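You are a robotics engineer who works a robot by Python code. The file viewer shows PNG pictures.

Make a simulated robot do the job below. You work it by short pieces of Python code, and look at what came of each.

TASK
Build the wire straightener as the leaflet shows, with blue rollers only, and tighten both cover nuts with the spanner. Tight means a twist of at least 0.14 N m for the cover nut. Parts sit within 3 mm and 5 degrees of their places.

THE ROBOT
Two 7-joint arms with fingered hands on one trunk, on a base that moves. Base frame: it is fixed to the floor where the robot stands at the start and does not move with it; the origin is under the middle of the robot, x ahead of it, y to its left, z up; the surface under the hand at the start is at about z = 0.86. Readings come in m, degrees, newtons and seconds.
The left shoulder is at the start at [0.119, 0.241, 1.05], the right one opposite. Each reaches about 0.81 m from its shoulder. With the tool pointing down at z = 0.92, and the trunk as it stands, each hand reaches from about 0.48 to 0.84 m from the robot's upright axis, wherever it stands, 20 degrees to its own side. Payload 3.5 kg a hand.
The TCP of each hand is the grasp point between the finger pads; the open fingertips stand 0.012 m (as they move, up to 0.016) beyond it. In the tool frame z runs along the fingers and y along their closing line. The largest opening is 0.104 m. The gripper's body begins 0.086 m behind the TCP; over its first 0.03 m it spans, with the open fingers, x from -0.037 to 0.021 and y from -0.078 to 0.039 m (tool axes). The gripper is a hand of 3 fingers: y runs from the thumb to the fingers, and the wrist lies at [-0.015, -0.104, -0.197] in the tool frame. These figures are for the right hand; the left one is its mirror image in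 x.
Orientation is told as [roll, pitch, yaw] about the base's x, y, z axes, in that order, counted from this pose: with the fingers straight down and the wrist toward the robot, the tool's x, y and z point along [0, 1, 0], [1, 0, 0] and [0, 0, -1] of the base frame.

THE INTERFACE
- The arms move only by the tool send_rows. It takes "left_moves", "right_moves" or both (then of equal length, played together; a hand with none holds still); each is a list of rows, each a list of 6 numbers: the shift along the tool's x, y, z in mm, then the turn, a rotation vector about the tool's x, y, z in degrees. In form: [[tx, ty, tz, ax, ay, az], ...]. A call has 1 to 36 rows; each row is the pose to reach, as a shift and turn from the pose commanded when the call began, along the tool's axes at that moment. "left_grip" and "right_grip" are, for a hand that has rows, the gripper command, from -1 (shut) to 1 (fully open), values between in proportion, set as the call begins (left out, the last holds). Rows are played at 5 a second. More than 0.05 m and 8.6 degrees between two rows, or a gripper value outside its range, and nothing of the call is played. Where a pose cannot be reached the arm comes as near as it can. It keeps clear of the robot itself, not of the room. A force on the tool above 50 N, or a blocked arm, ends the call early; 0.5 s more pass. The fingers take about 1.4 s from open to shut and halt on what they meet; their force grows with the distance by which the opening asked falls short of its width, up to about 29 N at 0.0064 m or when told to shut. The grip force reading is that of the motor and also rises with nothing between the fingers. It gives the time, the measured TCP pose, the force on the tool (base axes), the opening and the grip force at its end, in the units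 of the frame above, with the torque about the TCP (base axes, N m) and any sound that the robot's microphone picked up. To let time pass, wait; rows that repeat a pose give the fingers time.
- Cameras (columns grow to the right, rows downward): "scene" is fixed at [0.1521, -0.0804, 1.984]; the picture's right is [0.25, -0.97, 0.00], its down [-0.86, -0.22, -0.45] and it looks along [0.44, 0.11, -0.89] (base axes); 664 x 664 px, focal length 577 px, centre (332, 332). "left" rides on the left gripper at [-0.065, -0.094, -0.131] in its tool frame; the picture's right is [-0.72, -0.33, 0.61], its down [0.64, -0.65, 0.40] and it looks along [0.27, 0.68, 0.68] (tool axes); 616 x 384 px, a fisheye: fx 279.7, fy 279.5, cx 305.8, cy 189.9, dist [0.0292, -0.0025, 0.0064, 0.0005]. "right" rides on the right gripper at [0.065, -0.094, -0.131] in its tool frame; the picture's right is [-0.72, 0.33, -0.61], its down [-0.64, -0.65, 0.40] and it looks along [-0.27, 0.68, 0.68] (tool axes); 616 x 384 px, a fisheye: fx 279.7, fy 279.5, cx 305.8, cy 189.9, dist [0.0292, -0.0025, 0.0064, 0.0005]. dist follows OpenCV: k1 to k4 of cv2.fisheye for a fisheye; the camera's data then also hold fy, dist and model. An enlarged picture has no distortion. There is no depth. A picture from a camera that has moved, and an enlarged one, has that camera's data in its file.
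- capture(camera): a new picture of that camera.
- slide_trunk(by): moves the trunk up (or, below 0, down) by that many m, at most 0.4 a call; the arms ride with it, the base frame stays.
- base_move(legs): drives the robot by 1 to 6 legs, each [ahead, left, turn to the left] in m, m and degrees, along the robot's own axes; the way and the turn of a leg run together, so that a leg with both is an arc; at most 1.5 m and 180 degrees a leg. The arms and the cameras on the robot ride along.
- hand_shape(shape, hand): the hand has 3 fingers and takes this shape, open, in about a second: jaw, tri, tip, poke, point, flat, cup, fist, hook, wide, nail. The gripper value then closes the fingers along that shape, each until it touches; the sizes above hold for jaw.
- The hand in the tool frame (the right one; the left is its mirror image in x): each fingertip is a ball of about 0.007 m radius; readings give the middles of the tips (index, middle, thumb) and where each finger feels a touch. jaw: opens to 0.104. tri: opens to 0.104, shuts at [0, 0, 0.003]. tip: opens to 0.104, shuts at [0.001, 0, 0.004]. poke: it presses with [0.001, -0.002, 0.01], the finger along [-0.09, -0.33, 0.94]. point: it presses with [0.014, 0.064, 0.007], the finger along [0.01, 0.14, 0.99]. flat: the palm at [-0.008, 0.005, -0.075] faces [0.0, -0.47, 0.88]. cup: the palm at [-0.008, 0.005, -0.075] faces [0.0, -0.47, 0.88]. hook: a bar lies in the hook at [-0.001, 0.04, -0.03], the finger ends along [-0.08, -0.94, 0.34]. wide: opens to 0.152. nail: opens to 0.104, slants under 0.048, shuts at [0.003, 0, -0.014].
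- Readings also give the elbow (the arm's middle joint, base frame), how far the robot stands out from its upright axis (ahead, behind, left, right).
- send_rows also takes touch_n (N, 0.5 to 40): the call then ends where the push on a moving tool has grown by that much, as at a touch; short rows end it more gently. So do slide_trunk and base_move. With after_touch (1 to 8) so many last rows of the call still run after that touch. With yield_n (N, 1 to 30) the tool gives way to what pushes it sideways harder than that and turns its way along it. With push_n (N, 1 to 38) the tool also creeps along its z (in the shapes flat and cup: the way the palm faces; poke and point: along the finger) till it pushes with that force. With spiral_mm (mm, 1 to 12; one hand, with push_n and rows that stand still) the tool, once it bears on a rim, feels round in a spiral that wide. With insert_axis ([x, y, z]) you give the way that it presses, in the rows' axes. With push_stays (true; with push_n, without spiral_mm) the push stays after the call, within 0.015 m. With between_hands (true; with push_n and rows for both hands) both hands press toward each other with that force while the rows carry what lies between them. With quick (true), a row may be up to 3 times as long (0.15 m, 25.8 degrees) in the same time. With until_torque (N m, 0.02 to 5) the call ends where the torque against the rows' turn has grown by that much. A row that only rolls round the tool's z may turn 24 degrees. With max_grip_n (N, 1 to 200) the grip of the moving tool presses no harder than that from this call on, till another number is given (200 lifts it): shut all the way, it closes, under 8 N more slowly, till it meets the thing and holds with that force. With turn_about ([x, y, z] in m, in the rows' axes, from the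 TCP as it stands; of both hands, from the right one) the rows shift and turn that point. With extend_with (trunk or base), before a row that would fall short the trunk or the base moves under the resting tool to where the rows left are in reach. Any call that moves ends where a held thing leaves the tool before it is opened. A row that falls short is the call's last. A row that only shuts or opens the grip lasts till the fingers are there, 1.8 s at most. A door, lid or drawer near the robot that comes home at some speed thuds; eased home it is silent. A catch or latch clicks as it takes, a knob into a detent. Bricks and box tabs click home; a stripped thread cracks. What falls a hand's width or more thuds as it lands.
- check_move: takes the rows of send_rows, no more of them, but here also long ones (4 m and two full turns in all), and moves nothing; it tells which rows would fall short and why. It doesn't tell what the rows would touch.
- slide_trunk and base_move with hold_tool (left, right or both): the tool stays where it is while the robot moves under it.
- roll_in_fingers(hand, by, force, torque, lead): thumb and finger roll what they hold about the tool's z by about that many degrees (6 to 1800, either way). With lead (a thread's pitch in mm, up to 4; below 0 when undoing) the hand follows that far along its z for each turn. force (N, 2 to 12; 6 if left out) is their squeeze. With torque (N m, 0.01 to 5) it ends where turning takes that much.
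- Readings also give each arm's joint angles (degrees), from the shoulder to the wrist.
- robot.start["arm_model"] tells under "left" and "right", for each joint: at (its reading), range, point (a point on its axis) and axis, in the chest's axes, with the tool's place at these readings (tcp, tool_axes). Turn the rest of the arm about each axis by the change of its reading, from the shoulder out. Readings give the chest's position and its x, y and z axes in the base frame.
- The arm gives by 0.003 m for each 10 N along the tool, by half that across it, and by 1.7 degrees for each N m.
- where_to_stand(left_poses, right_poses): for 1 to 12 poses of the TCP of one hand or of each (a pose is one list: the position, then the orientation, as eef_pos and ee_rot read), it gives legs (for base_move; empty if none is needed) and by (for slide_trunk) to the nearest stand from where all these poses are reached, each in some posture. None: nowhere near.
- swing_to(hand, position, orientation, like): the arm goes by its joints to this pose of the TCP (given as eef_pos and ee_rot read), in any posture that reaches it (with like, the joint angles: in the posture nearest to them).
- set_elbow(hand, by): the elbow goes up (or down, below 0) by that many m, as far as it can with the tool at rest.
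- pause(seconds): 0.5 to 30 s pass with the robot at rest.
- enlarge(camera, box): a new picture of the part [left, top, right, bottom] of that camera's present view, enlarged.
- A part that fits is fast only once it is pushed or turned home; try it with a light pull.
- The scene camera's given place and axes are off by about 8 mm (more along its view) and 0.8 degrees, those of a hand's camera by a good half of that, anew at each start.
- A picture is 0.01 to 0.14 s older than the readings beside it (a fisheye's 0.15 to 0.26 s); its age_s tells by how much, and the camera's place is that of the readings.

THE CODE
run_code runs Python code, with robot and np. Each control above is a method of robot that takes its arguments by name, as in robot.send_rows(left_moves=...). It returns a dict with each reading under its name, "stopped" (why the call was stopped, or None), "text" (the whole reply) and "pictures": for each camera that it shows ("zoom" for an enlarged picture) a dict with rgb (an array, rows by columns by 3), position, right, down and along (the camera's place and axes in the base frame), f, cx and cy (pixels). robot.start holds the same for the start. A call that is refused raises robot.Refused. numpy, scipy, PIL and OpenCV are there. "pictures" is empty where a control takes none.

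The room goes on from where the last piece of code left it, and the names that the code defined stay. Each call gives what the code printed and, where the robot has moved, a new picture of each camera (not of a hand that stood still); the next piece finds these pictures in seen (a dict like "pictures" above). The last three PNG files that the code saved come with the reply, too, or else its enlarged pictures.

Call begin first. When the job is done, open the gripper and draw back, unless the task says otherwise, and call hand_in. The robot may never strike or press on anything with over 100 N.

Request:
begin()

```text
The code runs in /workdir/runs/start0.
time: 0.0
left_eef_pos: [0.3641, 0.3815, 1.1254]
left_ee_rot: [0.1, 0.0, 0.0]
left_ft_force: [0.3, 0.1, 0.9]
left_wrist_torque: [0.02, 0.0, 0.0]
left_width: 0.1035
left_gripper_force: 0.0
left_shape: jaw
left_fingertips: [[-0.0064, 0.058, 0.0024], [0.0113, 0.0591, 0.0043], [0.0002, -0.0596, 0.0018]]
left_joint angles: [34.6, 100.0, 39.8, 119.2, 108.9, -103.2, 36.4]
left_elbow: [0.12, 0.5357, 1.1247]
right_eef_pos: [0.4075, -0.0372, 1.2094]
right_ee_rot: [0.0, 0.1, 0.1]
right_ft_force: [-0.1, 0.8, 0.0]
right_wrist_torque: [-0.06, -0.01, 0.03]
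right_width: 0.1035
right_gripper_force: 0.0
right_shape: jaw
right_fingertips: [[0.0061, 0.0579, 0.0025], [-0.0119, 0.0593, 0.0041], [0.0002, -0.0592, 0.0019]]
right_joint angles: [150.8, 15.2, -66.3, 92.4, 99.3, -115.2, 80.8]
right_elbow: [0.3227, -0.294, 1.268]
trunk travel left (down, up): [-0.15, 0.604]
robot x, y, heading: [-0.0024, 0.0005, -0.0]
stands out: [0.484, 0.24, 0.604, 0.362]
chest position: [0.0998, -0.0001, 1.0561]
chest axes: [[0.9606, 0.0, -0.2779], [0.0, 1.0, 0.0], [0.2779, 0.0, 0.9606]]
at 0 s; pictures: scene, right, left
```

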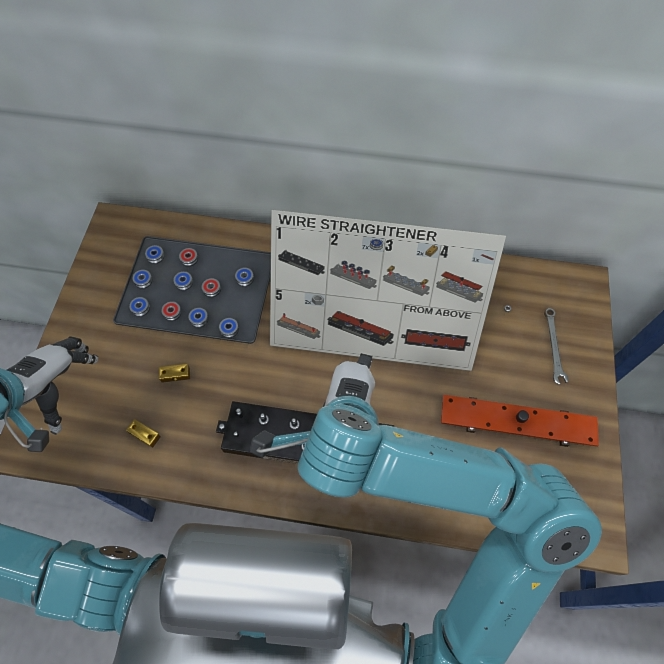

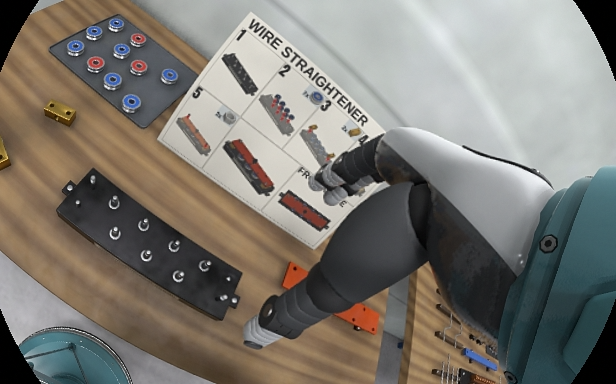

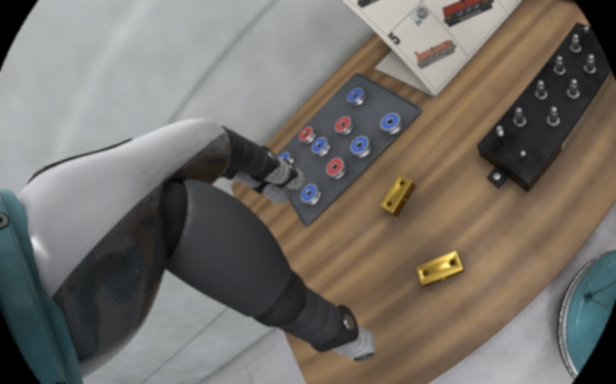

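```python
from PIL import Image
import time
def save(rgb,name): Image.fromarray(np.asarray(rgb).astype(np.uint8)).save(name)
r=robot.enlarge(camera='scene',box=[265,200,515,380]); z=r['pictures']['zoom']; print(z['rgb'].shape, {k:v for k,v in z.items() if k!='rgb'}); save(z['rgb'],'a.png')
r=robot.enlarge(camera='scene',box=[268,222,388,302]); save(r['pictures']['zoom']['rgb'],'b.png')
r=robot.enlarge(camera='scene',box=[380,232,505,312]); save(r['pictures']['zoom']['rgb'],'c.png')
print(r['text'])
print(robot.start.keys())
print(robot.start['arm_model'])
for c in robot.start['pictures']: print(c,{k:v for k,v in robot.start['pictures'][c].items() if k!='rgb'})
```

```text
(664, 664, 3) {'position': array([ 0.1521, -0.0804,  1.984 ]), 'right': array([ 0.2504, -0.9681,  0.    ]), 'down': array([-0.8646, -0.2236, -0.45  ]), 'along': array([ 0.4357,  0.1127, -0.893 ]), 'f': 1531.7, 'cx': 178.0, 'cy': 443.6, 'age_s': 0.017}
5.31 times; it has an f, cx and cy of its own
dict_keys(['stopped', 'text', 'time', 'left_eef_pos', 'left_ee_rot', 'left_ft_force', 'left_wrist_torque', 'left_width', 'left_gripper_force', 'left_shape', 'left_fingertips', 'left_joint angles', 'left_elbow', 'right_eef_pos', 'right_ee_rot', 'right_ft_force', 'right_wrist_torque', 'right_width', 'right_gripper_force', 'right_shape', 'right_fingertips', 'right_joint angles', 'right_elbow', 'trunk travel left (down, up)', 'robot x, y, heading', 'stands out', 'chest position', 'chest axes', 'pictures', 'arm_model'])
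{'left': {'at': [34.63, 99.97, 39.8, 119.2, 108.95, -103.23, 36.38], 'range': [[-66.0, 170.0], [-23.0, 147.0], [-147.0, 147.0], [2.0, 144.0], [-164.0, 164.0], [-115.0, 115.0], [-172.0, 172.0]], 'point': [[0.02, 0.1735, 0.0], [0.02, 0.2405, 0.0], [0.0111, 0.3296, 0.0129], [-0.0018, 0.5344, 0.0704], [0.0251, 0.5061, 0.1555], [0.0795, 0.3968, 0.3002], [0.1235, 0.3968, 0.2672]], 'axis': [[0.0, -1.0, 0.0], [0.8228, 0.0, 0.5683], [0.0984, -0.9849, -0.1425], [0.9567, 0.133, -0.2588], [-0.2871, 0.5772, -0.7645], [-0.3558, -0.8052, -0.4744], [-0.8001, 0.0001, 0.5999]], 'slides': [False, False, False, False, False, False, False], 'tcp': [0.2346, 0.3817, 0.1398], 'tool_axes': [[0.0, 1.0, -0.0001], [0.9606, 0.0001, 0.2779], [0.2779, -0.0001, -0.9606]]}, 'right': {'at': [150.81, 15.21, -66.32, 92.35, 99.31, -115.16, 80.78], 'range': [[-66.0, 170.0], [-23.0, 147.0], [-147.0, 147.0], [2.0, 144.0], [-164.0, 164.0], [-115.0, 115.0], [-172.0, 172.0]], 'point': [[0.02, -0.1735, 0.0], [0.02, -0.2405, 0.0], [0.0626, -0.2643, 0.0762], [0.1552, -0.2943, 0.2657], [0.146, -0.2211, 0.3234], [0.0982, -0.0519, 0.3936], [0.1422, -0.052, 0.3606]], 'axis': [[0.0, -1.0, 0.0], [0.873, 0.0, -0.4877], [0.4707, -0.2624, 0.8424], [-0.8509, -0.3876, 0.3547], [-0.2525, 0.8937, 0.3708], [0.5922, -0.1603, 0.7897], [0.8, -0.0008, -0.6001]], 'slides': [False, False, False, False, False, False, False], 'tcp': [0.2533, -0.037, 0.2331], 'tool_axes': [[0.0007, 1.0, -0.0004], [0.9607, -0.0006, 0.2777], [0.2777, -0.0006, -0.9607]]}}
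scene {'position': array([ 0.1521, -0.0804,  1.984 ]), 'right': array([ 0.2504, -0.9681,  0.    ]), 'down': array([-0.8646, -0.2236, -0.45  ]), 'along': array([ 0.4357,  0.1127, -0.893 ]), 'f': 576.7, 'cx': 332.0, 'cy': 332.0, 'age_s': 0.017}
right {'position': array([0.3144, 0.0276, 1.3408]), 'right': array([ 0.3247, -0.7191,  0.6144]), 'down': array([-0.6524, -0.6406, -0.405 ]), 'along': array([ 0.6848, -0.2693, -0.6771]), 'f': 279.7, 'cx': 305.8, 'cy': 189.9, 'fy': 279.5, 'dist': array([ 0.0292, -0.0025,  0.0064,  0.0005]), 'model': 'fisheye', 'age_s': 0.254}
left {'position': array([0.27  , 0.3172, 1.2561]), 'right': array([-0.325 , -0.7191, -0.6142]), 'down': array([-0.6526,  0.6406, -0.4048]), 'along': array([ 0.6845,  0.2692, -0.6775]), 'f': 279.7, 'cx': 305.8, 'cy': 189.9, 'fy': 279.5, 'dist': array([ 0.0292, -0.0025,  0.0064,  0.0005]), 'model': 'fisheye', 'age_s': 0.228}
at 0 s; pictures: a.png, b.png, c.png
```

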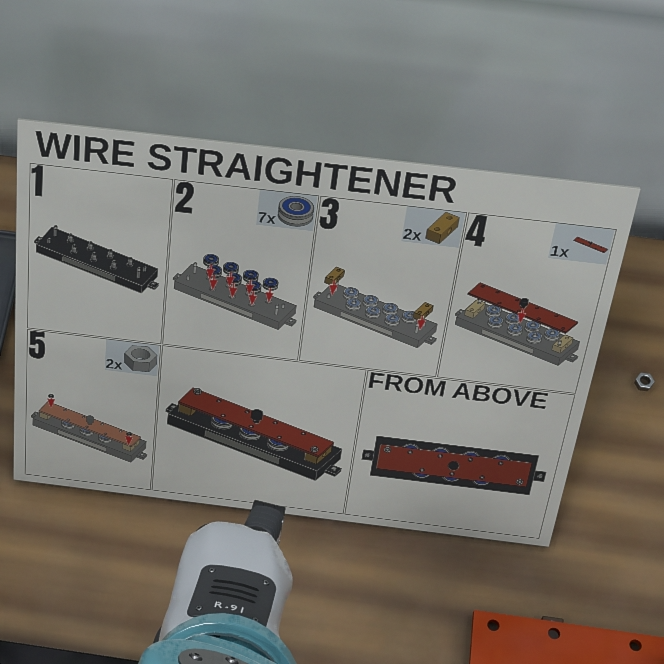

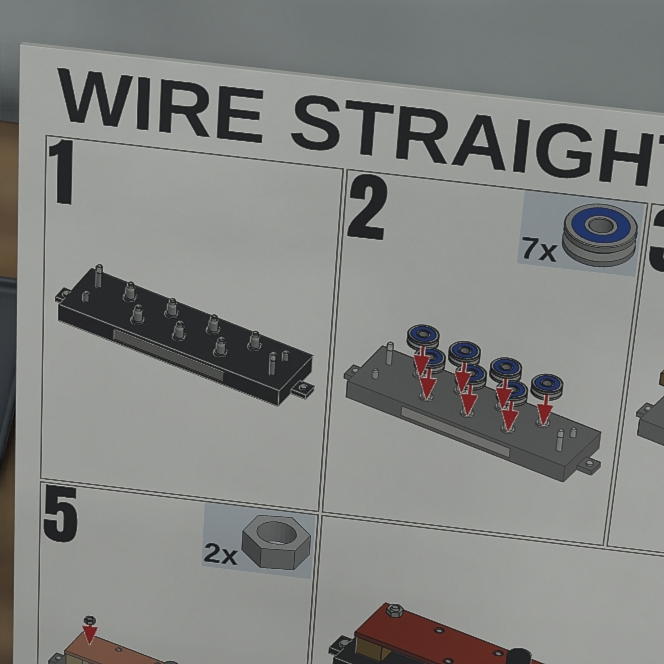

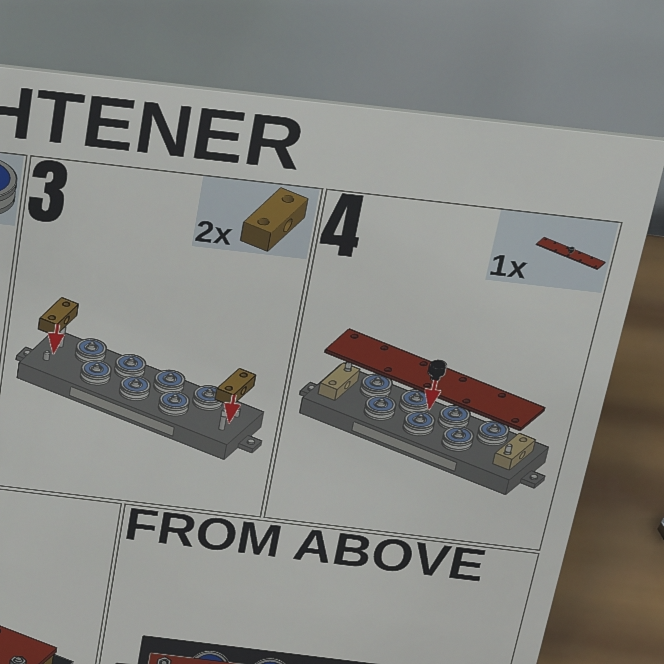

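```python
def zoom(cam,box,name=None):
    r=robot.enlarge(camera=cam,box=[int(b) for b in box]); z=r['pictures']['zoom']
    if name: save(z['rgb'],name)
    return z
zoom('scene',[268,285,400,365],'a.png')
zoom('scene',[395,295,480,375],'b.png')
zoom('scene',[430,290,620,470],'c.png')
```

```text
at 0 s; pictures: a.png, b.png, c.png
```

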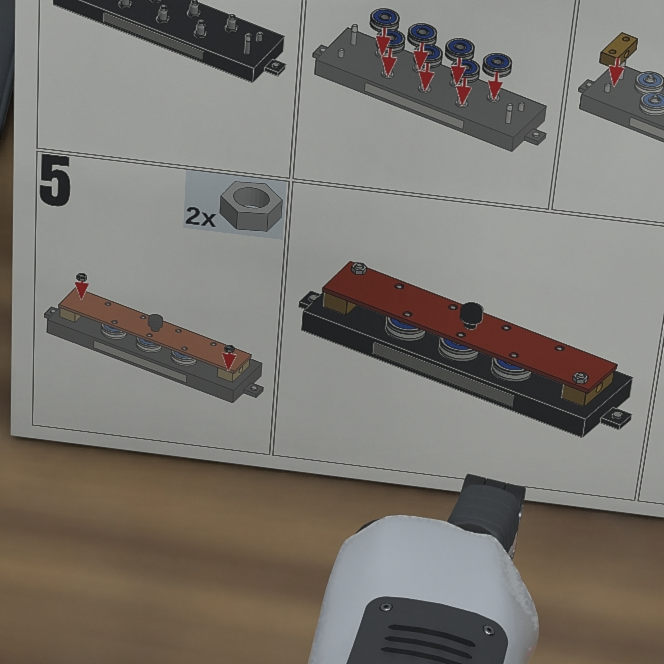

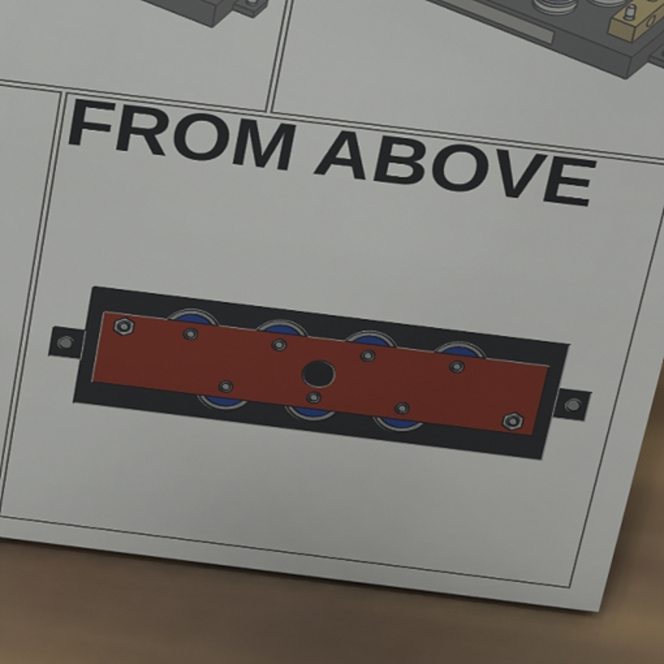

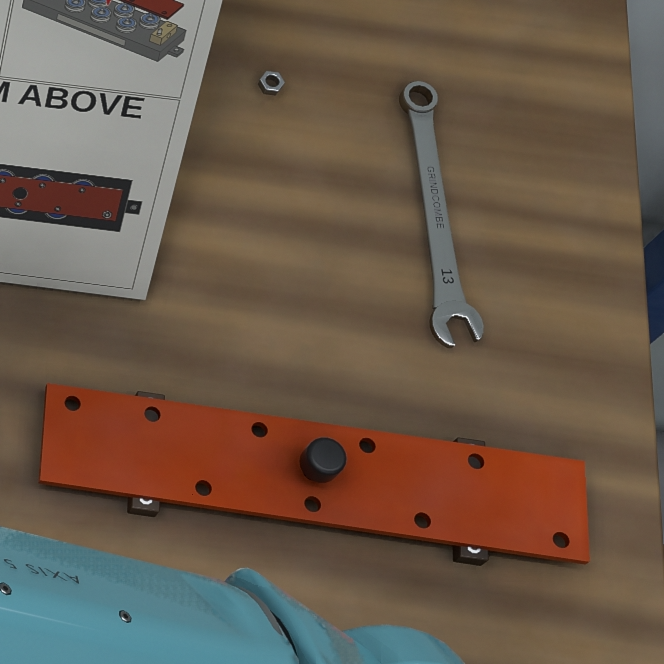

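```python
zoom('scene',[105,220,275,360],'a.png')
zoom('scene',[115,350,235,460],'b.png')
zoom('right',[45,150,255,340],'c.png')
```

```text
at 0 s; pictures: a.png, b.png, c.png
```

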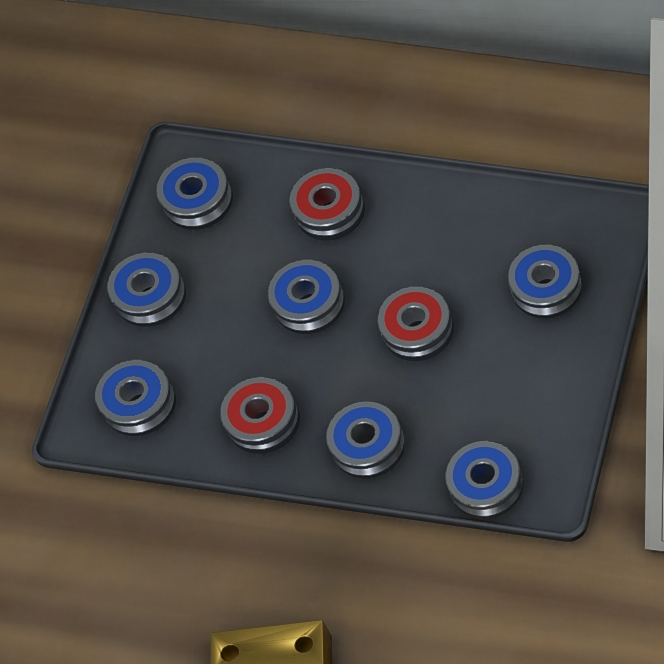

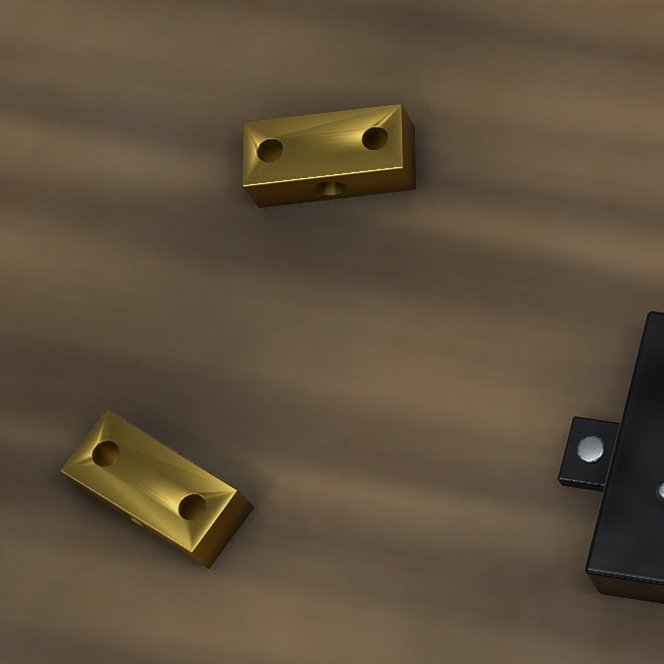

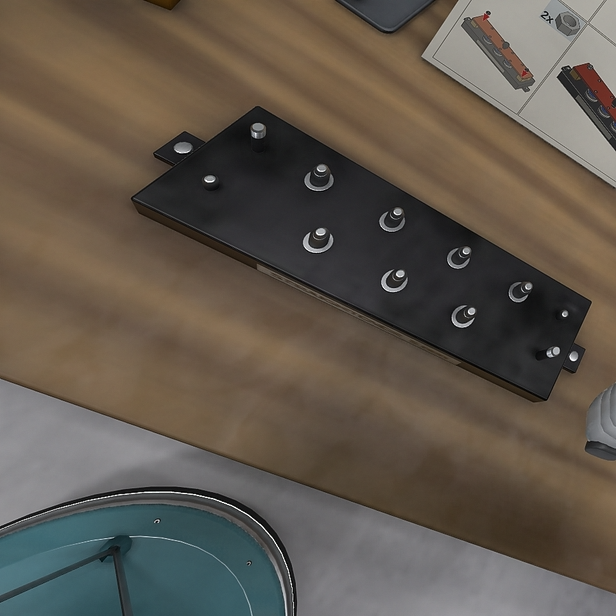

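```python
import cv2
from scipy.spatial.transform import Rotation as Rot
np.set_printoptions(precision=4,suppress=True,linewidth=160)
R0=np.array([[0,1,0],[1,0,0],[0,0,-1.]]).T
def Rof(rpy): return Rot.from_euler('xyz',rpy,degrees=True).as_matrix()@R0
def rpyof(R): return Rot.from_matrix(R@R0.T).as_euler('xyz',degrees=True)
def ray(p,uv):
    u,v=uv
    if p.get('model')=='fisheye':
        K=np.array([[p['f'],0,p['cx']],[0,p['fy'],p['cy']],[0,0,1]])
        xd=(u-p['cx'])/p['f']; yd=(v-p['cy'])/p['fy']; td=np.hypot(xd,yd); t=td; k=p['dist']
        for _ in range(20): t=td/(1+k[0]*t**2+k[1]*t**4+k[2]*t**6+k[3]*t**8)
        s=np.sin(t)/max(td,1e-9); d=np.array([xd*s,yd*s,np.cos(t)])
    else:
        d=np.array([(u-p['cx'])/p['f'],(v-p['cy'])/p['f'],1.])
    w=d[0]*np.array(p['right'])+d[1]*np.array(p['down'])+d[2]*np.array(p['along'])
    return w/np.linalg.norm(w)
def bp(p,uv,z):
    d=ray(p,uv); o=np.array(p['position']); return o+d*(z-o[2])/d[2]
def proj(p,X):
    d=np.array(X)-np.array(p['position']); x,y,z=d@p['right'],d@p['down'],d@p['along']
    if p.get('model')=='fisheye':
        r=np.hypot(x,y); t=np.arctan2(r,z); k=p['dist']; td=t*(1+k[0]*t**2+k[1]*t**4+k[2]*t**6+k[3]*t**8)
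        return np.array([p['cx']+p['f']*td*x/r,p['cy']+p['fy']*td*y/r])
    return np.array([p['cx']+p['f']*x/z,p['cy']+p['f']*y/z])
def tri(obs):
    A=np.zeros((3,3));b=np.zeros(3)
    for p,uv in obs:
        d=ray(p,uv);M=np.eye(3)-np.outer(d,d);A+=M;b+=M@np.array(p['position'])
    X=np.linalg.solve(A,b)
    return X,[np.linalg.norm(np.cross(X-np.array(p['position']),ray(p,uv))) for p,uv in obs]
S=robot.start['pictures']['scene']
for n,uv,z in [('nut',(507,308),.865),('ring',(550,312),.865),('jaw',(561,380),.865),('knob',(522,417),.9),('covTL',(443,395),.88),('covBR',(598,445),.88),('blk1',(174,371),.88),('blk2',(142,432),.88),
  ('r1',(154,253),.875),('r2',(142,278),.875),('r3',(139,305),.875),('r4',(183,280),.875),('r5',(198,316),.875),('r6',(228,325),.875),('r7',(244,275),.875),('baseTL',(233,401),.88),('baseBL',(221,449),.88),
  ('leafBL',(271,345),.86),('leafBR',(472,371),.86),('tabFL',(100,203),.86),('tabFR',(608,267),.86),('tabNR',(626,573),.86),('tabN',(0,473),.86)]:
    print(n,bp(S,uv,z))
```

```text
nut [ 0.8531 -0.3002  0.865 ]
ring [ 0.8667 -0.3935  0.865 ]
jaw [ 0.7091 -0.4296  0.865 ]
knob [ 0.5936 -0.3507  0.9   ]
covTL [ 0.6084 -0.1953  0.88  ]
covBR [ 0.5817 -0.5053  0.88  ]
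blk1 [0.5211 0.3534 0.88  ]
blk2 [0.3832 0.3663 0.88  ]
r1 [0.7882 0.5094 0.875 ]
r2 [0.718  0.5095 0.875 ]
r3 [0.6512 0.4883 0.875 ]
r4 [0.7362 0.4179 0.875 ]
r5 [0.6578 0.3527 0.875 ]
r6 [0.6532 0.282  0.875 ]
r7 [0.7833 0.2889 0.875 ]
baseTL [0.4894 0.2136 0.88  ]
baseBL [0.39   0.2041 0.88  ]
leafBL [0.6371 0.181  0.86  ]
leafBR [ 0.6853 -0.2477  0.86  ]
tabFL [0.9016 0.7029 0.86  ]
tabFR [ 1.0235 -0.5147  0.86  ]
tabNR [ 0.3622 -0.5735  0.86  ]
tabN [0.2419 0.6092 0.86  ]
at 0 s; pictures: none, as the robot has not moved
```

```python
last=dict(robot.start)
def upd(r):
    global last
    last={**last,**{k:v for k,v in r.items() if k not in('pictures',)}}
    return r
def pose(h): return np.array(last[h+'_eef_pos'],float),Rof(last[h+'_ee_rot'])
def rows_to(h,pos=None,R=None,step=0.03,astep=6.0,p0=None,Ra=None,minrows=1):
    p,Rc=pose(h)
    if p0 is not None: p=p0
    if Ra is not None: Rc=Ra
    pos=p if pos is None else np.array(pos,float); R=Rc if R is None else R
    d=Rc.T@(pos-p); rv=Rot.from_matrix(Rc.T@R).as_rotvec(degrees=True)
    n=max(minrows,int(np.ceil(np.linalg.norm(d)/step)),int(np.ceil(np.linalg.norm(rv)/astep)))
    return [list(map(float,np.r_[d*1000*i/n,rv*i/n])) for i in range(1,n+1)]
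def st(h,r=None):
    r=r or last
    print(h,'t',r['time'],'pos',np.array(r[h+'_eef_pos']),'rot',r[h+'_ee_rot'],'F',r[h+'_ft_force'],'T',r[h+'_wrist_torque'],'w',r[h+'_width'],'gf',r[h+'_gripper_force'],'stop',r.get('stopped'))
def send(h,rows,grip=None,**kw):
    a={h+'_moves':[list(map(float,x)) for x in rows]}
    if grip is not None: a[h+'_grip']=float(grip)
    return upd(robot.send_rows(**a,**kw))
def goto(h,pos=None,R=None,step=0.03,astep=6.0,grip=None,hold=0,v=True,**kw):
    rows=rows_to(h,pos,R,step,astep)
    if len(rows)+hold>36: raise Exception('too many rows %d'%len(rows))
    r=send(h,rows+[rows[-1]]*hold,grip,**kw)
    if v: st(h)
    return r
def check(h,pos,R):
    rows=rows_to(h,pos,R,0.05,8.5)
    r=robot.check_move(**{h+'_moves':rows[:36]}); print(r['text']); return r
check('right',[0.45,-0.45,1.2],Rof([0,0,0]))
```

```text
every row is in reach
right fingertips at the last pose, as now bent (base frame): [[0.508, -0.444, 1.198], [0.509, -0.461, 1.197], [0.391, -0.45, 1.198]]
at 0 s; pictures: scene
```

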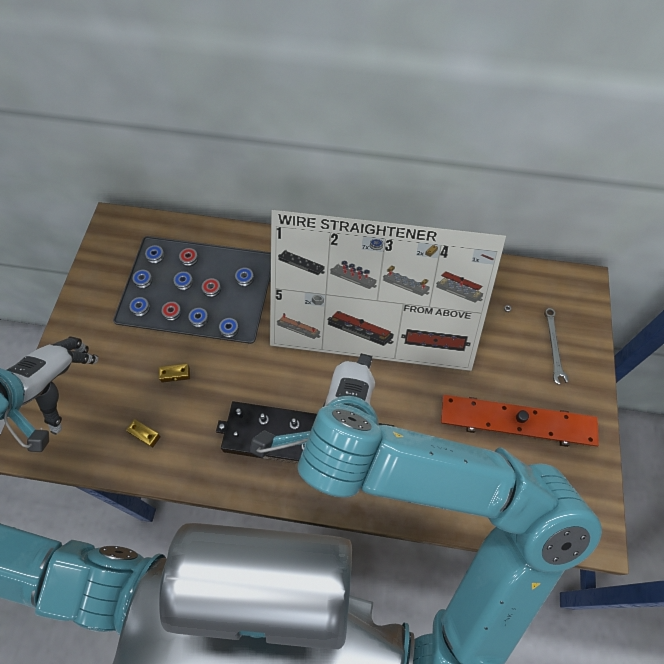

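```python
r=goto('right',[0.45,-0.5,1.15],Rof([0,0,0]),step=0.04); print(r['text'])
```

```text
right t 3.0 pos [ 0.4493 -0.5013  1.149 ] rot [0.0, 0.1, 0.1] F [-0.4, -0.8, 0.1] T [-0.03, -0.02, 0.0] w 0.1035 gf 0.1 stop None
time: 3.0
left_eef_pos: [0.3641, 0.3816, 1.1254]
left_ee_rot: [0.1, 0.0, 0.0]
left_ft_force: [0.1, 0.2, -0.1]
left_wrist_torque: [-0.02, 0.02, 0.01]
left_width: 0.1035
left_gripper_force: 0.0
left_shape: jaw
left_fingertips: [[-0.0064, 0.058, 0.0024], [0.0113, 0.0591, 0.0043], [0.0002, -0.0596, 0.0018]]
left_joint angles: [34.7, 100.0, 39.8, 119.1, 109.0, -103.3, 36.4]
left_elbow: [0.12, 0.5357, 1.1247]
right_eef_pos: [0.4493, -0.5013, 1.149]
right_ee_rot: [0.0, 0.1, 0.1]
right_ft_force: [-0.4, -0.8, 0.1]
right_wrist_torque: [-0.03, -0.02, 0.0]
right_width: 0.1035
right_gripper_force: 0.1
right_shape: jaw
right_fingertips: [[0.0061, 0.0579, 0.0025], [-0.0119, 0.0593, 0.0041], [0.0002, -0.0592, 0.0019]]
right_joint angles: [140.8, 76.8, -67.7, 86.0, 88.0, -109.9, 8.8]
right_elbow: [0.1904, -0.5287, 1.1111]
right joints allow a turn about the tool's z of: [40.0, -60.0]
trunk travel left (down, up): [-0.15, 0.604]
robot x, y, heading: [-0.0024, 0.0005, -0.0]
stands out: [0.526, 0.24, 0.604, 0.591]
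chest position: [0.1, 0.0, 1.0556]
chest axes: [[0.9604, 0.0, -0.2785], [0.0, 1.0, -0.0001], [0.2785, 0.0001, 0.9604]]
at 3 s; pictures: scene, right
```

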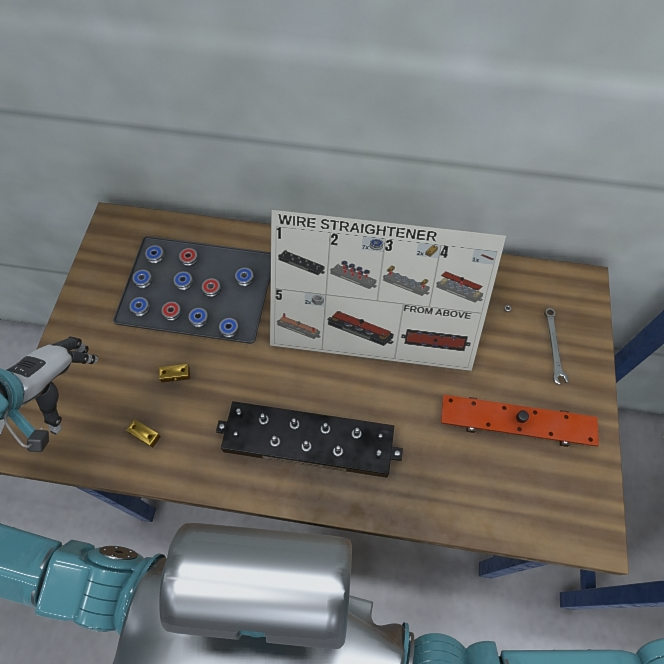

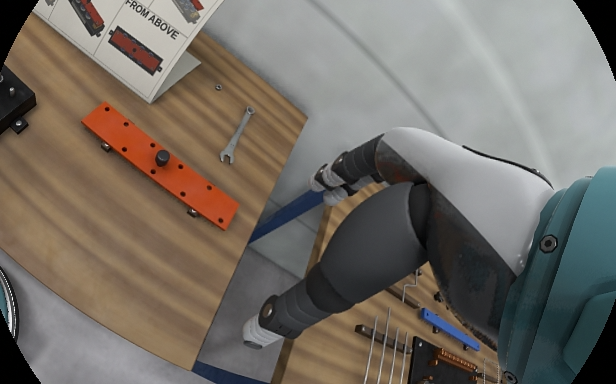

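```python
zb=zoom('scene',[210,340,410,540],'a.png')
zoom('right',[130,10,320,180],'b.png')
zoom('scene',[440,200,560,330],'c.png')
```

```text
at 3 s; pictures: a.png, b.png, c.png
```

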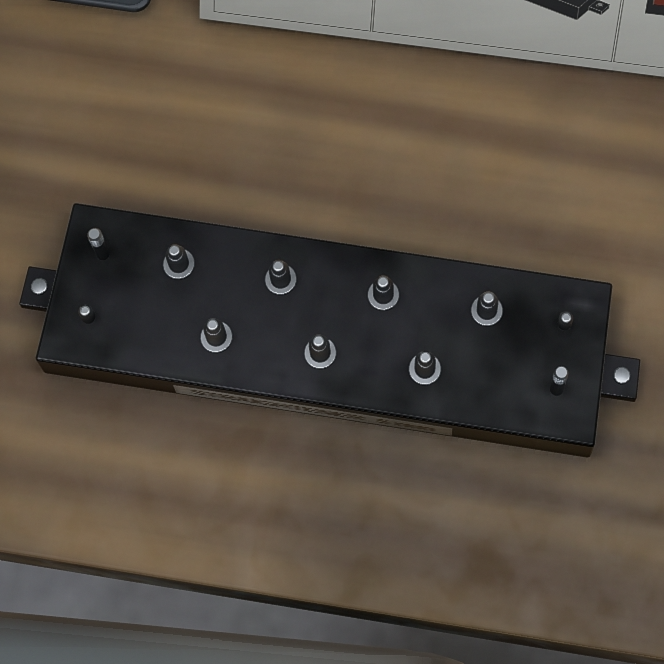

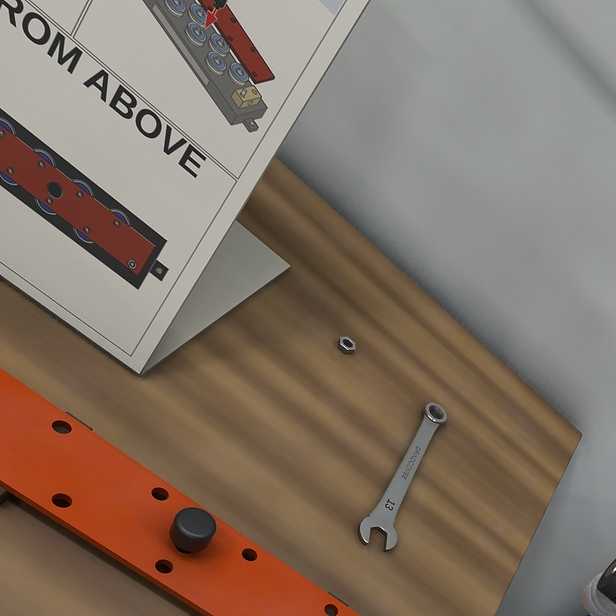

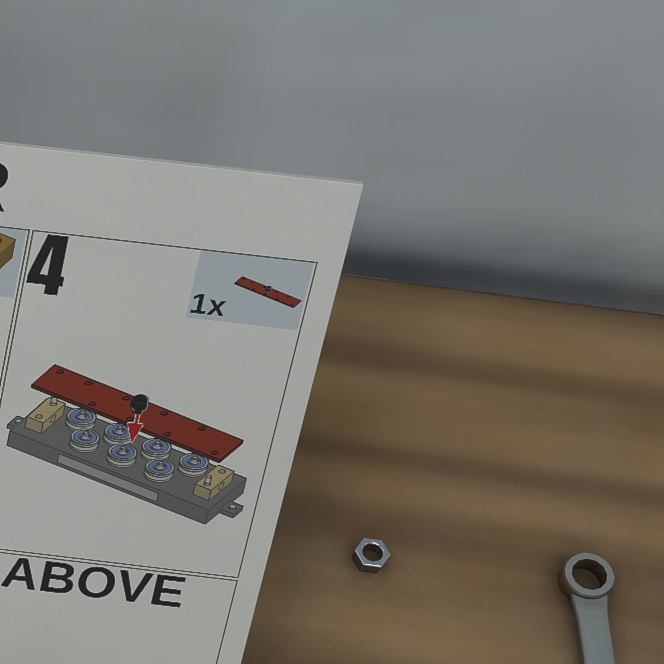

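```python
R1=robot.start['pictures']['right']
print(tri([(S,(272,211)),(R1,(250,12))]))
print(tri([(S,(271,345)),(R1,(158,140))]))
print(tri([(S,(472,371)),(R1,(315,248))]))
check('right',[0.72,-0.48,1.05],Rof([0,0,55]))
```

```text
(array([0.8011, 0.199 , 1.1087]), [np.float64(0.006006942269582715), np.float64(0.006006942269582735)])
(array([0.66  , 0.1873, 0.8095]), [np.float64(0.005519805122266805), np.float64(0.005519805122266738)])
(array([ 0.6826, -0.2501,  0.8571]), [np.float64(0.004241781402743721), np.float64(0.004241781402743567)])
right hand would fall short: row 5, 6, 7 (row 5: the arm is stretched; short by 0.021 m and 4.0 degrees; no clear posture reaches the last pose from here; it does with the base 0.2 m ahead and 0.0 to the left; with extend_with the robot looks for a place from which the rows are in reach)
right fingertips at the last pose, as now bent (base frame): [[0.749, -0.429, 1.049], [0.764, -0.438, 1.048], [0.687, -0.528, 1.05]]
at 3 s; pictures: scene
```

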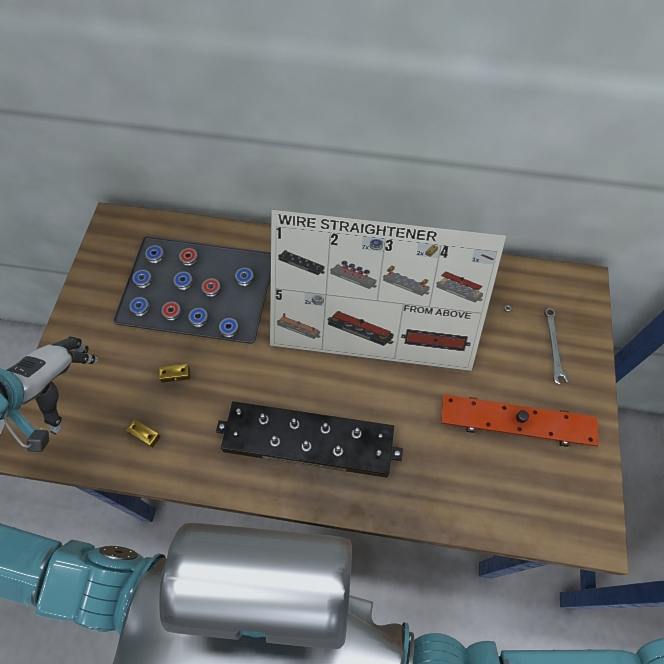

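```python
for p,rp in [([0.72,-0.45,1.0],[0,0,25]),([0.68,-0.45,1.0],[0,0,35]),([0.75,-0.45,1.0],[0,-25,30]),([0.78,-0.45,1.0],[0,-35,35])]:
    print(p,rp); check('right',p,Rof(rp))
```

```text
[0.72, -0.45, 1.0] [0, 0, 25]
right hand would fall short: row 7 (row 7: the arm is stretched; short by 0.021 m and 2.0 degrees; no clear posture reaches the last pose from here; it does with the base 0.1 m ahead and 0.0 to the left; it does with the tool turned by [13.0, -27.0, 0.0] degrees about the base axes; with extend_with the robot looks for a place from which the rows are in reach)
right fingertips at the last pose, as now bent (base frame): [[0.771, -0.42, 1.0], [0.779, -0.435, 0.999], [0.667, -0.475, 1.0]]
[0.68, -0.45, 1.0] [0, 0, 35]
every row is in reach
right fingertips at the last pose, as now bent (base frame): [[0.725, -0.412, 0.999], [0.736, -0.425, 0.998], [0.633, -0.483, 1.0]]
[0.75, -0.45, 1.0] [0, -25, 30]
every row is in reach
right fingertips at the last pose, as now bent (base frame): [[0.795, -0.418, 1.024], [0.804, -0.432, 1.024], [0.705, -0.476, 0.976]]
[0.78, -0.45, 1.0] [0, -35, 35]
right hand would fall short: row 8 (row 8: the arm is stretched; short by 0.035 m and 5.0 degrees; no clear posture reaches the last pose from here; it does with the base 0.1 m ahead and 0.0 to the left; it does with the tool turned by [-20.0, -14.0, -17.0] degrees about the base axes; with extend_with the robot looks for a place from which the rows are in reach)
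right fingertips at the last pose, as now bent (base frame): [[0.818, -0.417, 1.033], [0.829, -0.43, 1.033], [0.742, -0.477, 0.967]]
at 3 s; pictures: scene
```

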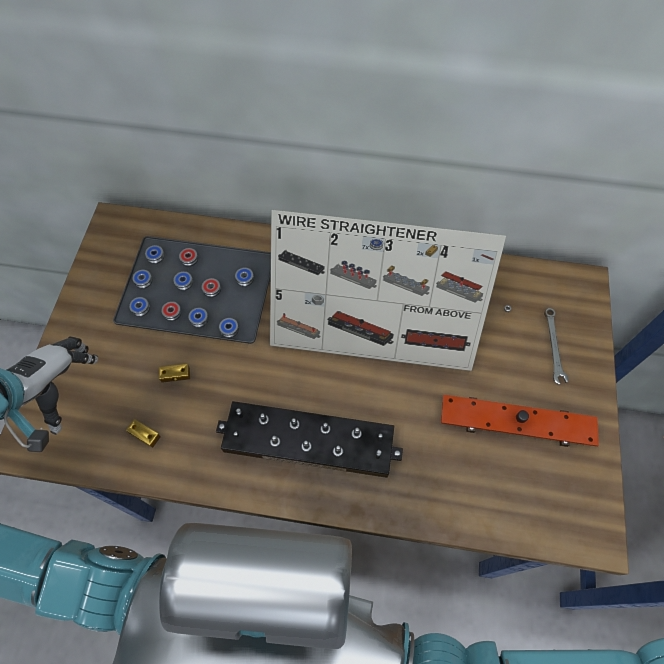

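```python
r=goto('right',[0.75,-0.45,1.02],Rof([0,-25,30]))
```

```text
right t 6.1 pos [ 0.748  -0.4494  1.0212] rot [0.1, -25.0, 29.6] F [0.3, 0.4, 0.0] T [-0.01, -0.04, 0.01] w 0.1038 gf 0.1 stop None
at 6 s; pictures: scene, right
```

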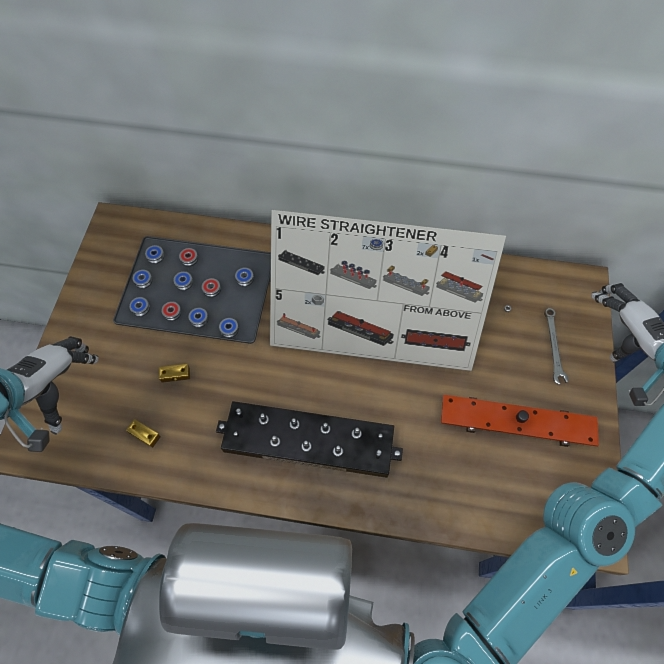

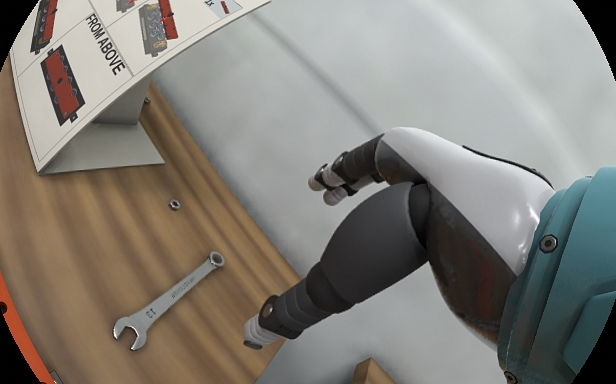

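```python
zz=zoom('right',[100,60,210,170],'a.png')
P2=seen['right']; print(bp(P2,(147,101),.863), bp(P2,(174,204),.863), bp(P2,(164,163),.86),bp(P2,(138,124),.86),bp(P2,(39,174),.86))
zoom('right',[90,170,250,370],'b.png')
```

```text
[ 0.895  -0.0724  0.863 ] [ 0.836  -0.3018  0.863 ] [ 0.8621 -0.2259  0.86  ] [ 0.8503 -0.1411  0.86  ] [ 0.6765 -0.2443  0.86  ]
at 6 s; pictures: a.png, b.png
```

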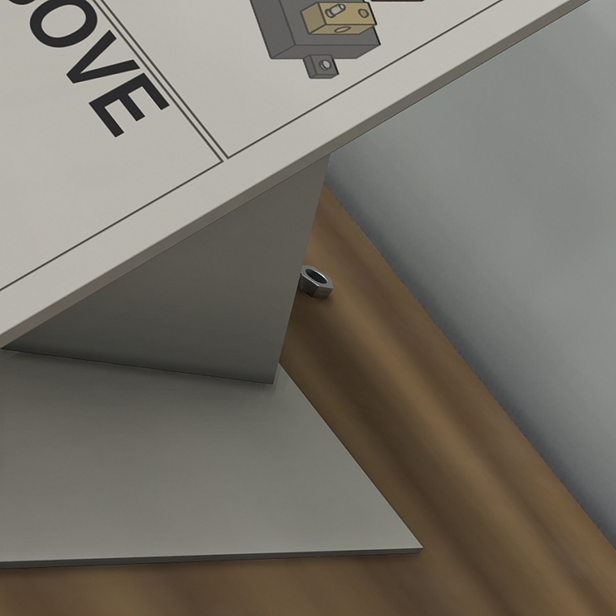

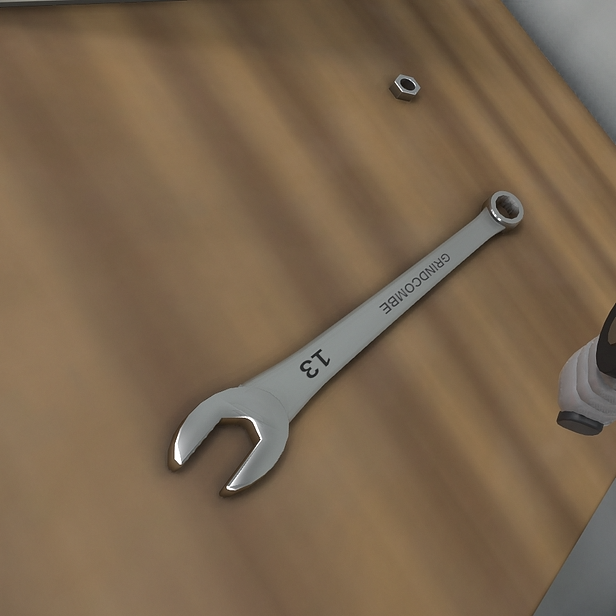

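```python
r=goto('right',[0.55,-0.42,1.1],Rof([0,0,0]))
def P(p,rp): return [float(x) for x in list(p)+list(rp)]
base_pts=[bp(zb,uv,0.905) for uv in [(94,235),(85,311),(174,251),(277,267),(383,282),(488,298),(212,326),(318,342),(425,358),(566,318),(561,373)]]
for b in base_pts: print(b)
for ps in [[P([.48,.2,.9],[0,0,5]),P([.46,-.08,.9],[0,0,5]),P([.42,.1,.9],[0,0,5])],
           [P([.48,.2,.9],[0,0,5]),P([.46,-.08,.9],[0,0,5]),P([.42,.1,.9],[0,0,5]),P([.788,.51,.875],[0,0,20])],
           [P([.48,.2,.9],[0,0,5]),P([.46,-.08,.9],[0,0,5]),P([.42,.1,.9],[0,0,5]),P([.65,.49,.875],[0,0,20])]]:
    r=robot.where_to_stand(left_poses=ps); print(r['text'])
```

```text
right t 8.4 pos [ 0.5497 -0.4212  1.1023] rot [-0.3, 0.1, -0.2] F [0.0, 0.0, 0.1] T [0.0, -0.01, -0.01] w 0.1038 gf 0.0 stop None
[0.4651 0.1902 0.905 ]
[0.42   0.1805 0.905 ]
[0.4675 0.1415 0.905 ]
[0.4733 0.0801 0.905 ]
[0.4801 0.0177 0.905 ]
[ 0.486  -0.0439  0.905 ]
[0.4299 0.1066 0.905 ]
[0.4361 0.0448 0.905 ]
[ 0.4425 -0.0171  0.905 ]
[ 0.4857 -0.0903  0.905 ]
[ 0.4535 -0.0944  0.905 ]
legs: []
by: 0.0
legs: [[0.0, 0.225, 0.0], [0.0, 0.0, -30.0]]
by: -0.1
legs: []
by: -0.1
at 8 s; pictures: scene, right
```

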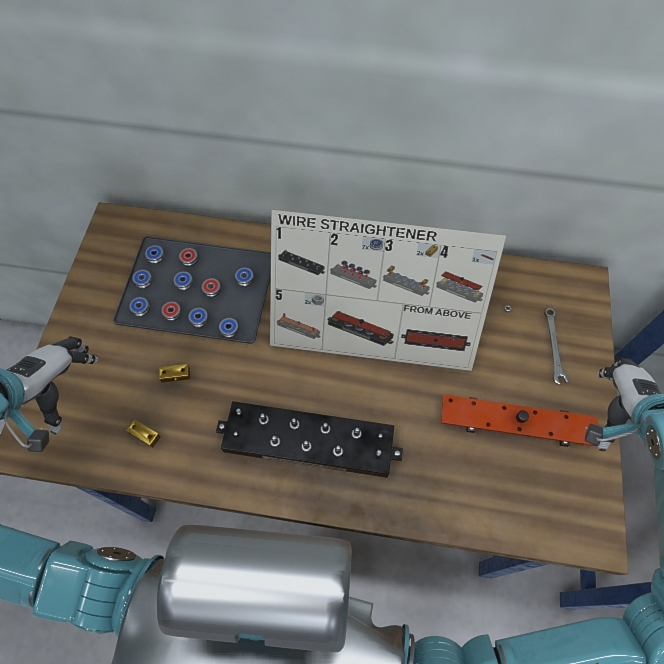

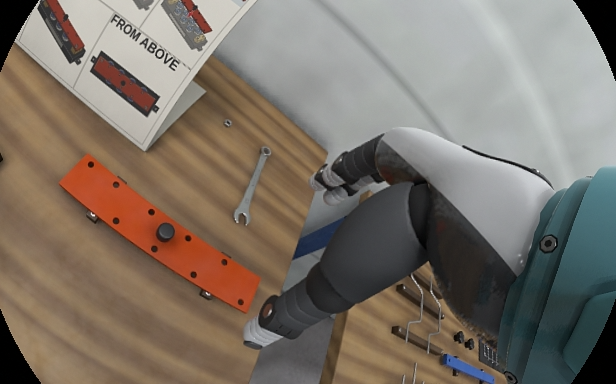

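```python
check('left',[0.47,0.15,1.0],Rof([0,0,0]))
r=goto('left',[0.47,0.15,1.0],Rof([0,0,0]),hold=1); print(last['left_joint angles'],last['left_elbow'])
def zoom_at(cam,X,half=30,name=None,pic=None):
    p=pic or robot.capture(camera=cam)['pictures'][cam]
    u,v=proj(p,X); H,W=p['rgb'].shape[:2]
    l=int(np.clip(round(u-half),0,W-2*half)); t=int(np.clip(round(v-half),0,H-2*half))
    return zoom(cam,[l,t,l+2*half,t+2*half],name)
z=zoom_at('left',base_pts[7],70,'a.png'); print({k:v for k,v in z.items() if k!='rgb'},z['rgb'].shape)
```

```text
every row is in reach
left fingertips at the last pose, as now bent (base frame): [[0.528, 0.144, 0.997], [0.529, 0.161, 0.996], [0.411, 0.15, 0.998]]
left t 11.1 pos [0.4688 0.1503 0.9999] rot [0.1, 0.0, 0.0] F [-0.5, -1.2, -0.5] T [0.0, 0.01, 0.03] w 0.1035 gf 0.1 stop None
[-12.1, 141.5, 54.1, 130.7, 92.8, -62.8, 85.3] [0.2493, 0.4109, 1.2681]
{'position': array([0.375 , 0.0839, 1.1318]), 'right': array([-0.3261, -0.7201, -0.6125]), 'down': array([-0.6545,  0.6395, -0.4034]), 'along': array([ 0.6822,  0.2693, -0.6798]), 'f': 686.6, 'cx': -311.6, 'cy': 182.2, 'age_s': 0.226} (616, 616, 3)
at 11 s; pictures: scene, left, a.png
```

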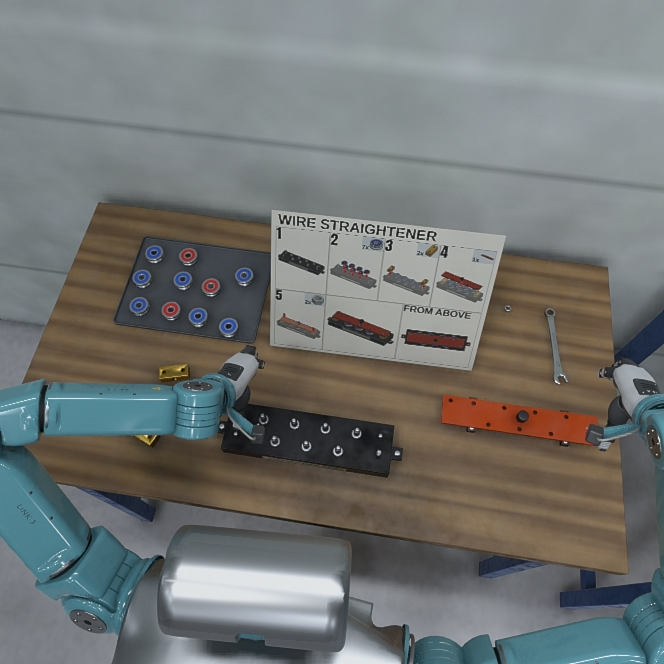

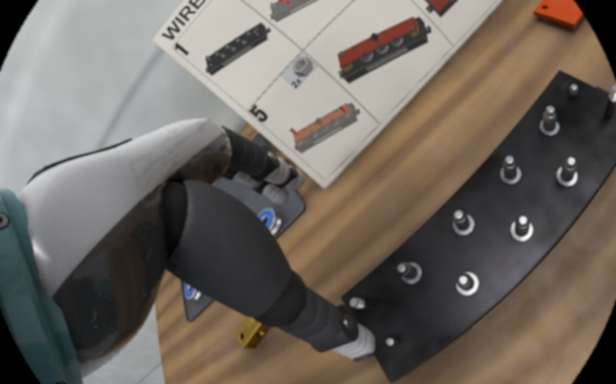

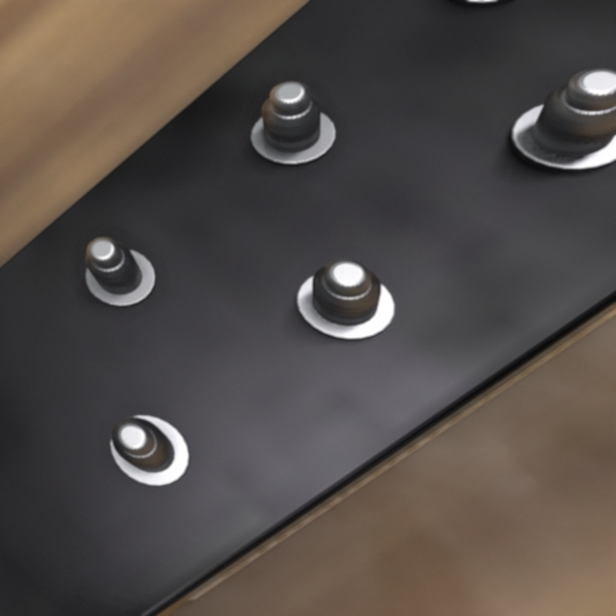

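```python
names=['studL','dowL','B1','B2','B3','B4','F1','F2','F3','dowR','studR']
guess={n:b.copy() for n,b in zip(names,base_pts)}
views=[]
def grab(cam,pts,half=40):
    r=robot.capture(camera=cam); p=r['pictures'][cam]
    d={'cam':cam,'pic':p,'pose':pose(cam) if cam!='scene' else None,'z':{}}
    H,W=p['rgb'].shape[:2]
    for n,X in pts.items():
        u,v=proj(p,X)
        if not(8<u<W-8 and 8<v<H-8): continue
        if cam!='scene' and np.hypot(u-p['cx'],v-p['cy'])>300: continue
        try: d['z'][n]=zoom_at(cam,X,half,pic=p)
        except robot.Refused as e: print(n,e)
    return d
t0=time.time()
views.append(grab('left',guess)); print(time.time()-t0, list(views[-1]['z']))
def rect(p,c,half,res=1e-4):
    # top-down view: image up = +x, image left = +y
    n=int(round(2*half/res)); a=(np.arange(n)-(n-1)/2)*res
    X=c[0]-a[:,None]+0*a[None,:]; Y=c[1]-a[None,:]+0*a[:,None]
    D=np.stack([X,Y,np.full_like(X,c[2])],-1)-np.array(p['position'])
    x,y,z=D@p['right'],D@p['down'],D@p['along']
    if p.get('model')=='fisheye':
        r=np.hypot(x,y); t=np.arctan2(r,z); k=p['dist']; td=t*(1+k[0]*t**2+k[1]*t**4+k[2]*t**6+k[3]*t**8)
        u=p['cx']+p['f']*td*x/r; v=p['cy']+p['fy']*td*y/r
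    else: u=p['cx']+p['f']*x/z; v=p['cy']+p['f']*y/z
    return cv2.remap(np.ascontiguousarray(p['rgb']),(u-0.5).astype(np.float32),(v-0.5).astype(np.float32),cv2.INTER_LINEAR)
def unrect(c,half,res,uv):
    n=int(round(2*half/res)); return np.array([c[0]-(uv[1]-(n-1)/2)*res,c[1]-(uv[0]-(n-1)/2)*res,c[2]])
def montage(ims,cols,name,labels=None):
    h=max(i.shape[0] for i in ims); w=max(i.shape[1] for i in ims); rows=(len(ims)+cols-1)//cols
    M=np.zeros((rows*(h+2),cols*(w+2),3),np.uint8)
    for k,i in enumerate(ims):
        i=np.ascontiguousarray(i).copy()
        if labels: cv2.putText(i,str(labels[k]),(2,12),cv2.FONT_HERSHEY_SIMPLEX,0.4,(0,255,0),1)
        M[(k//cols)*(h+2):(k//cols)*(h+2)+i.shape[0],(k%cols)*(w+2):(k%cols)*(w+2)+i.shape[1]]=i
    save(M,name)
v=views[-1]
montage([rect(z,guess[n],0.02,2e-4) for n,z in v['z'].items()],4,'a.png',list(v['z']))
```

```text
32.141716718673706 ['studL', 'dowL', 'B1', 'B2', 'B3', 'B4', 'F1', 'F2', 'F3', 'dowR', 'studR']
at 11 s; pictures: a.png
```

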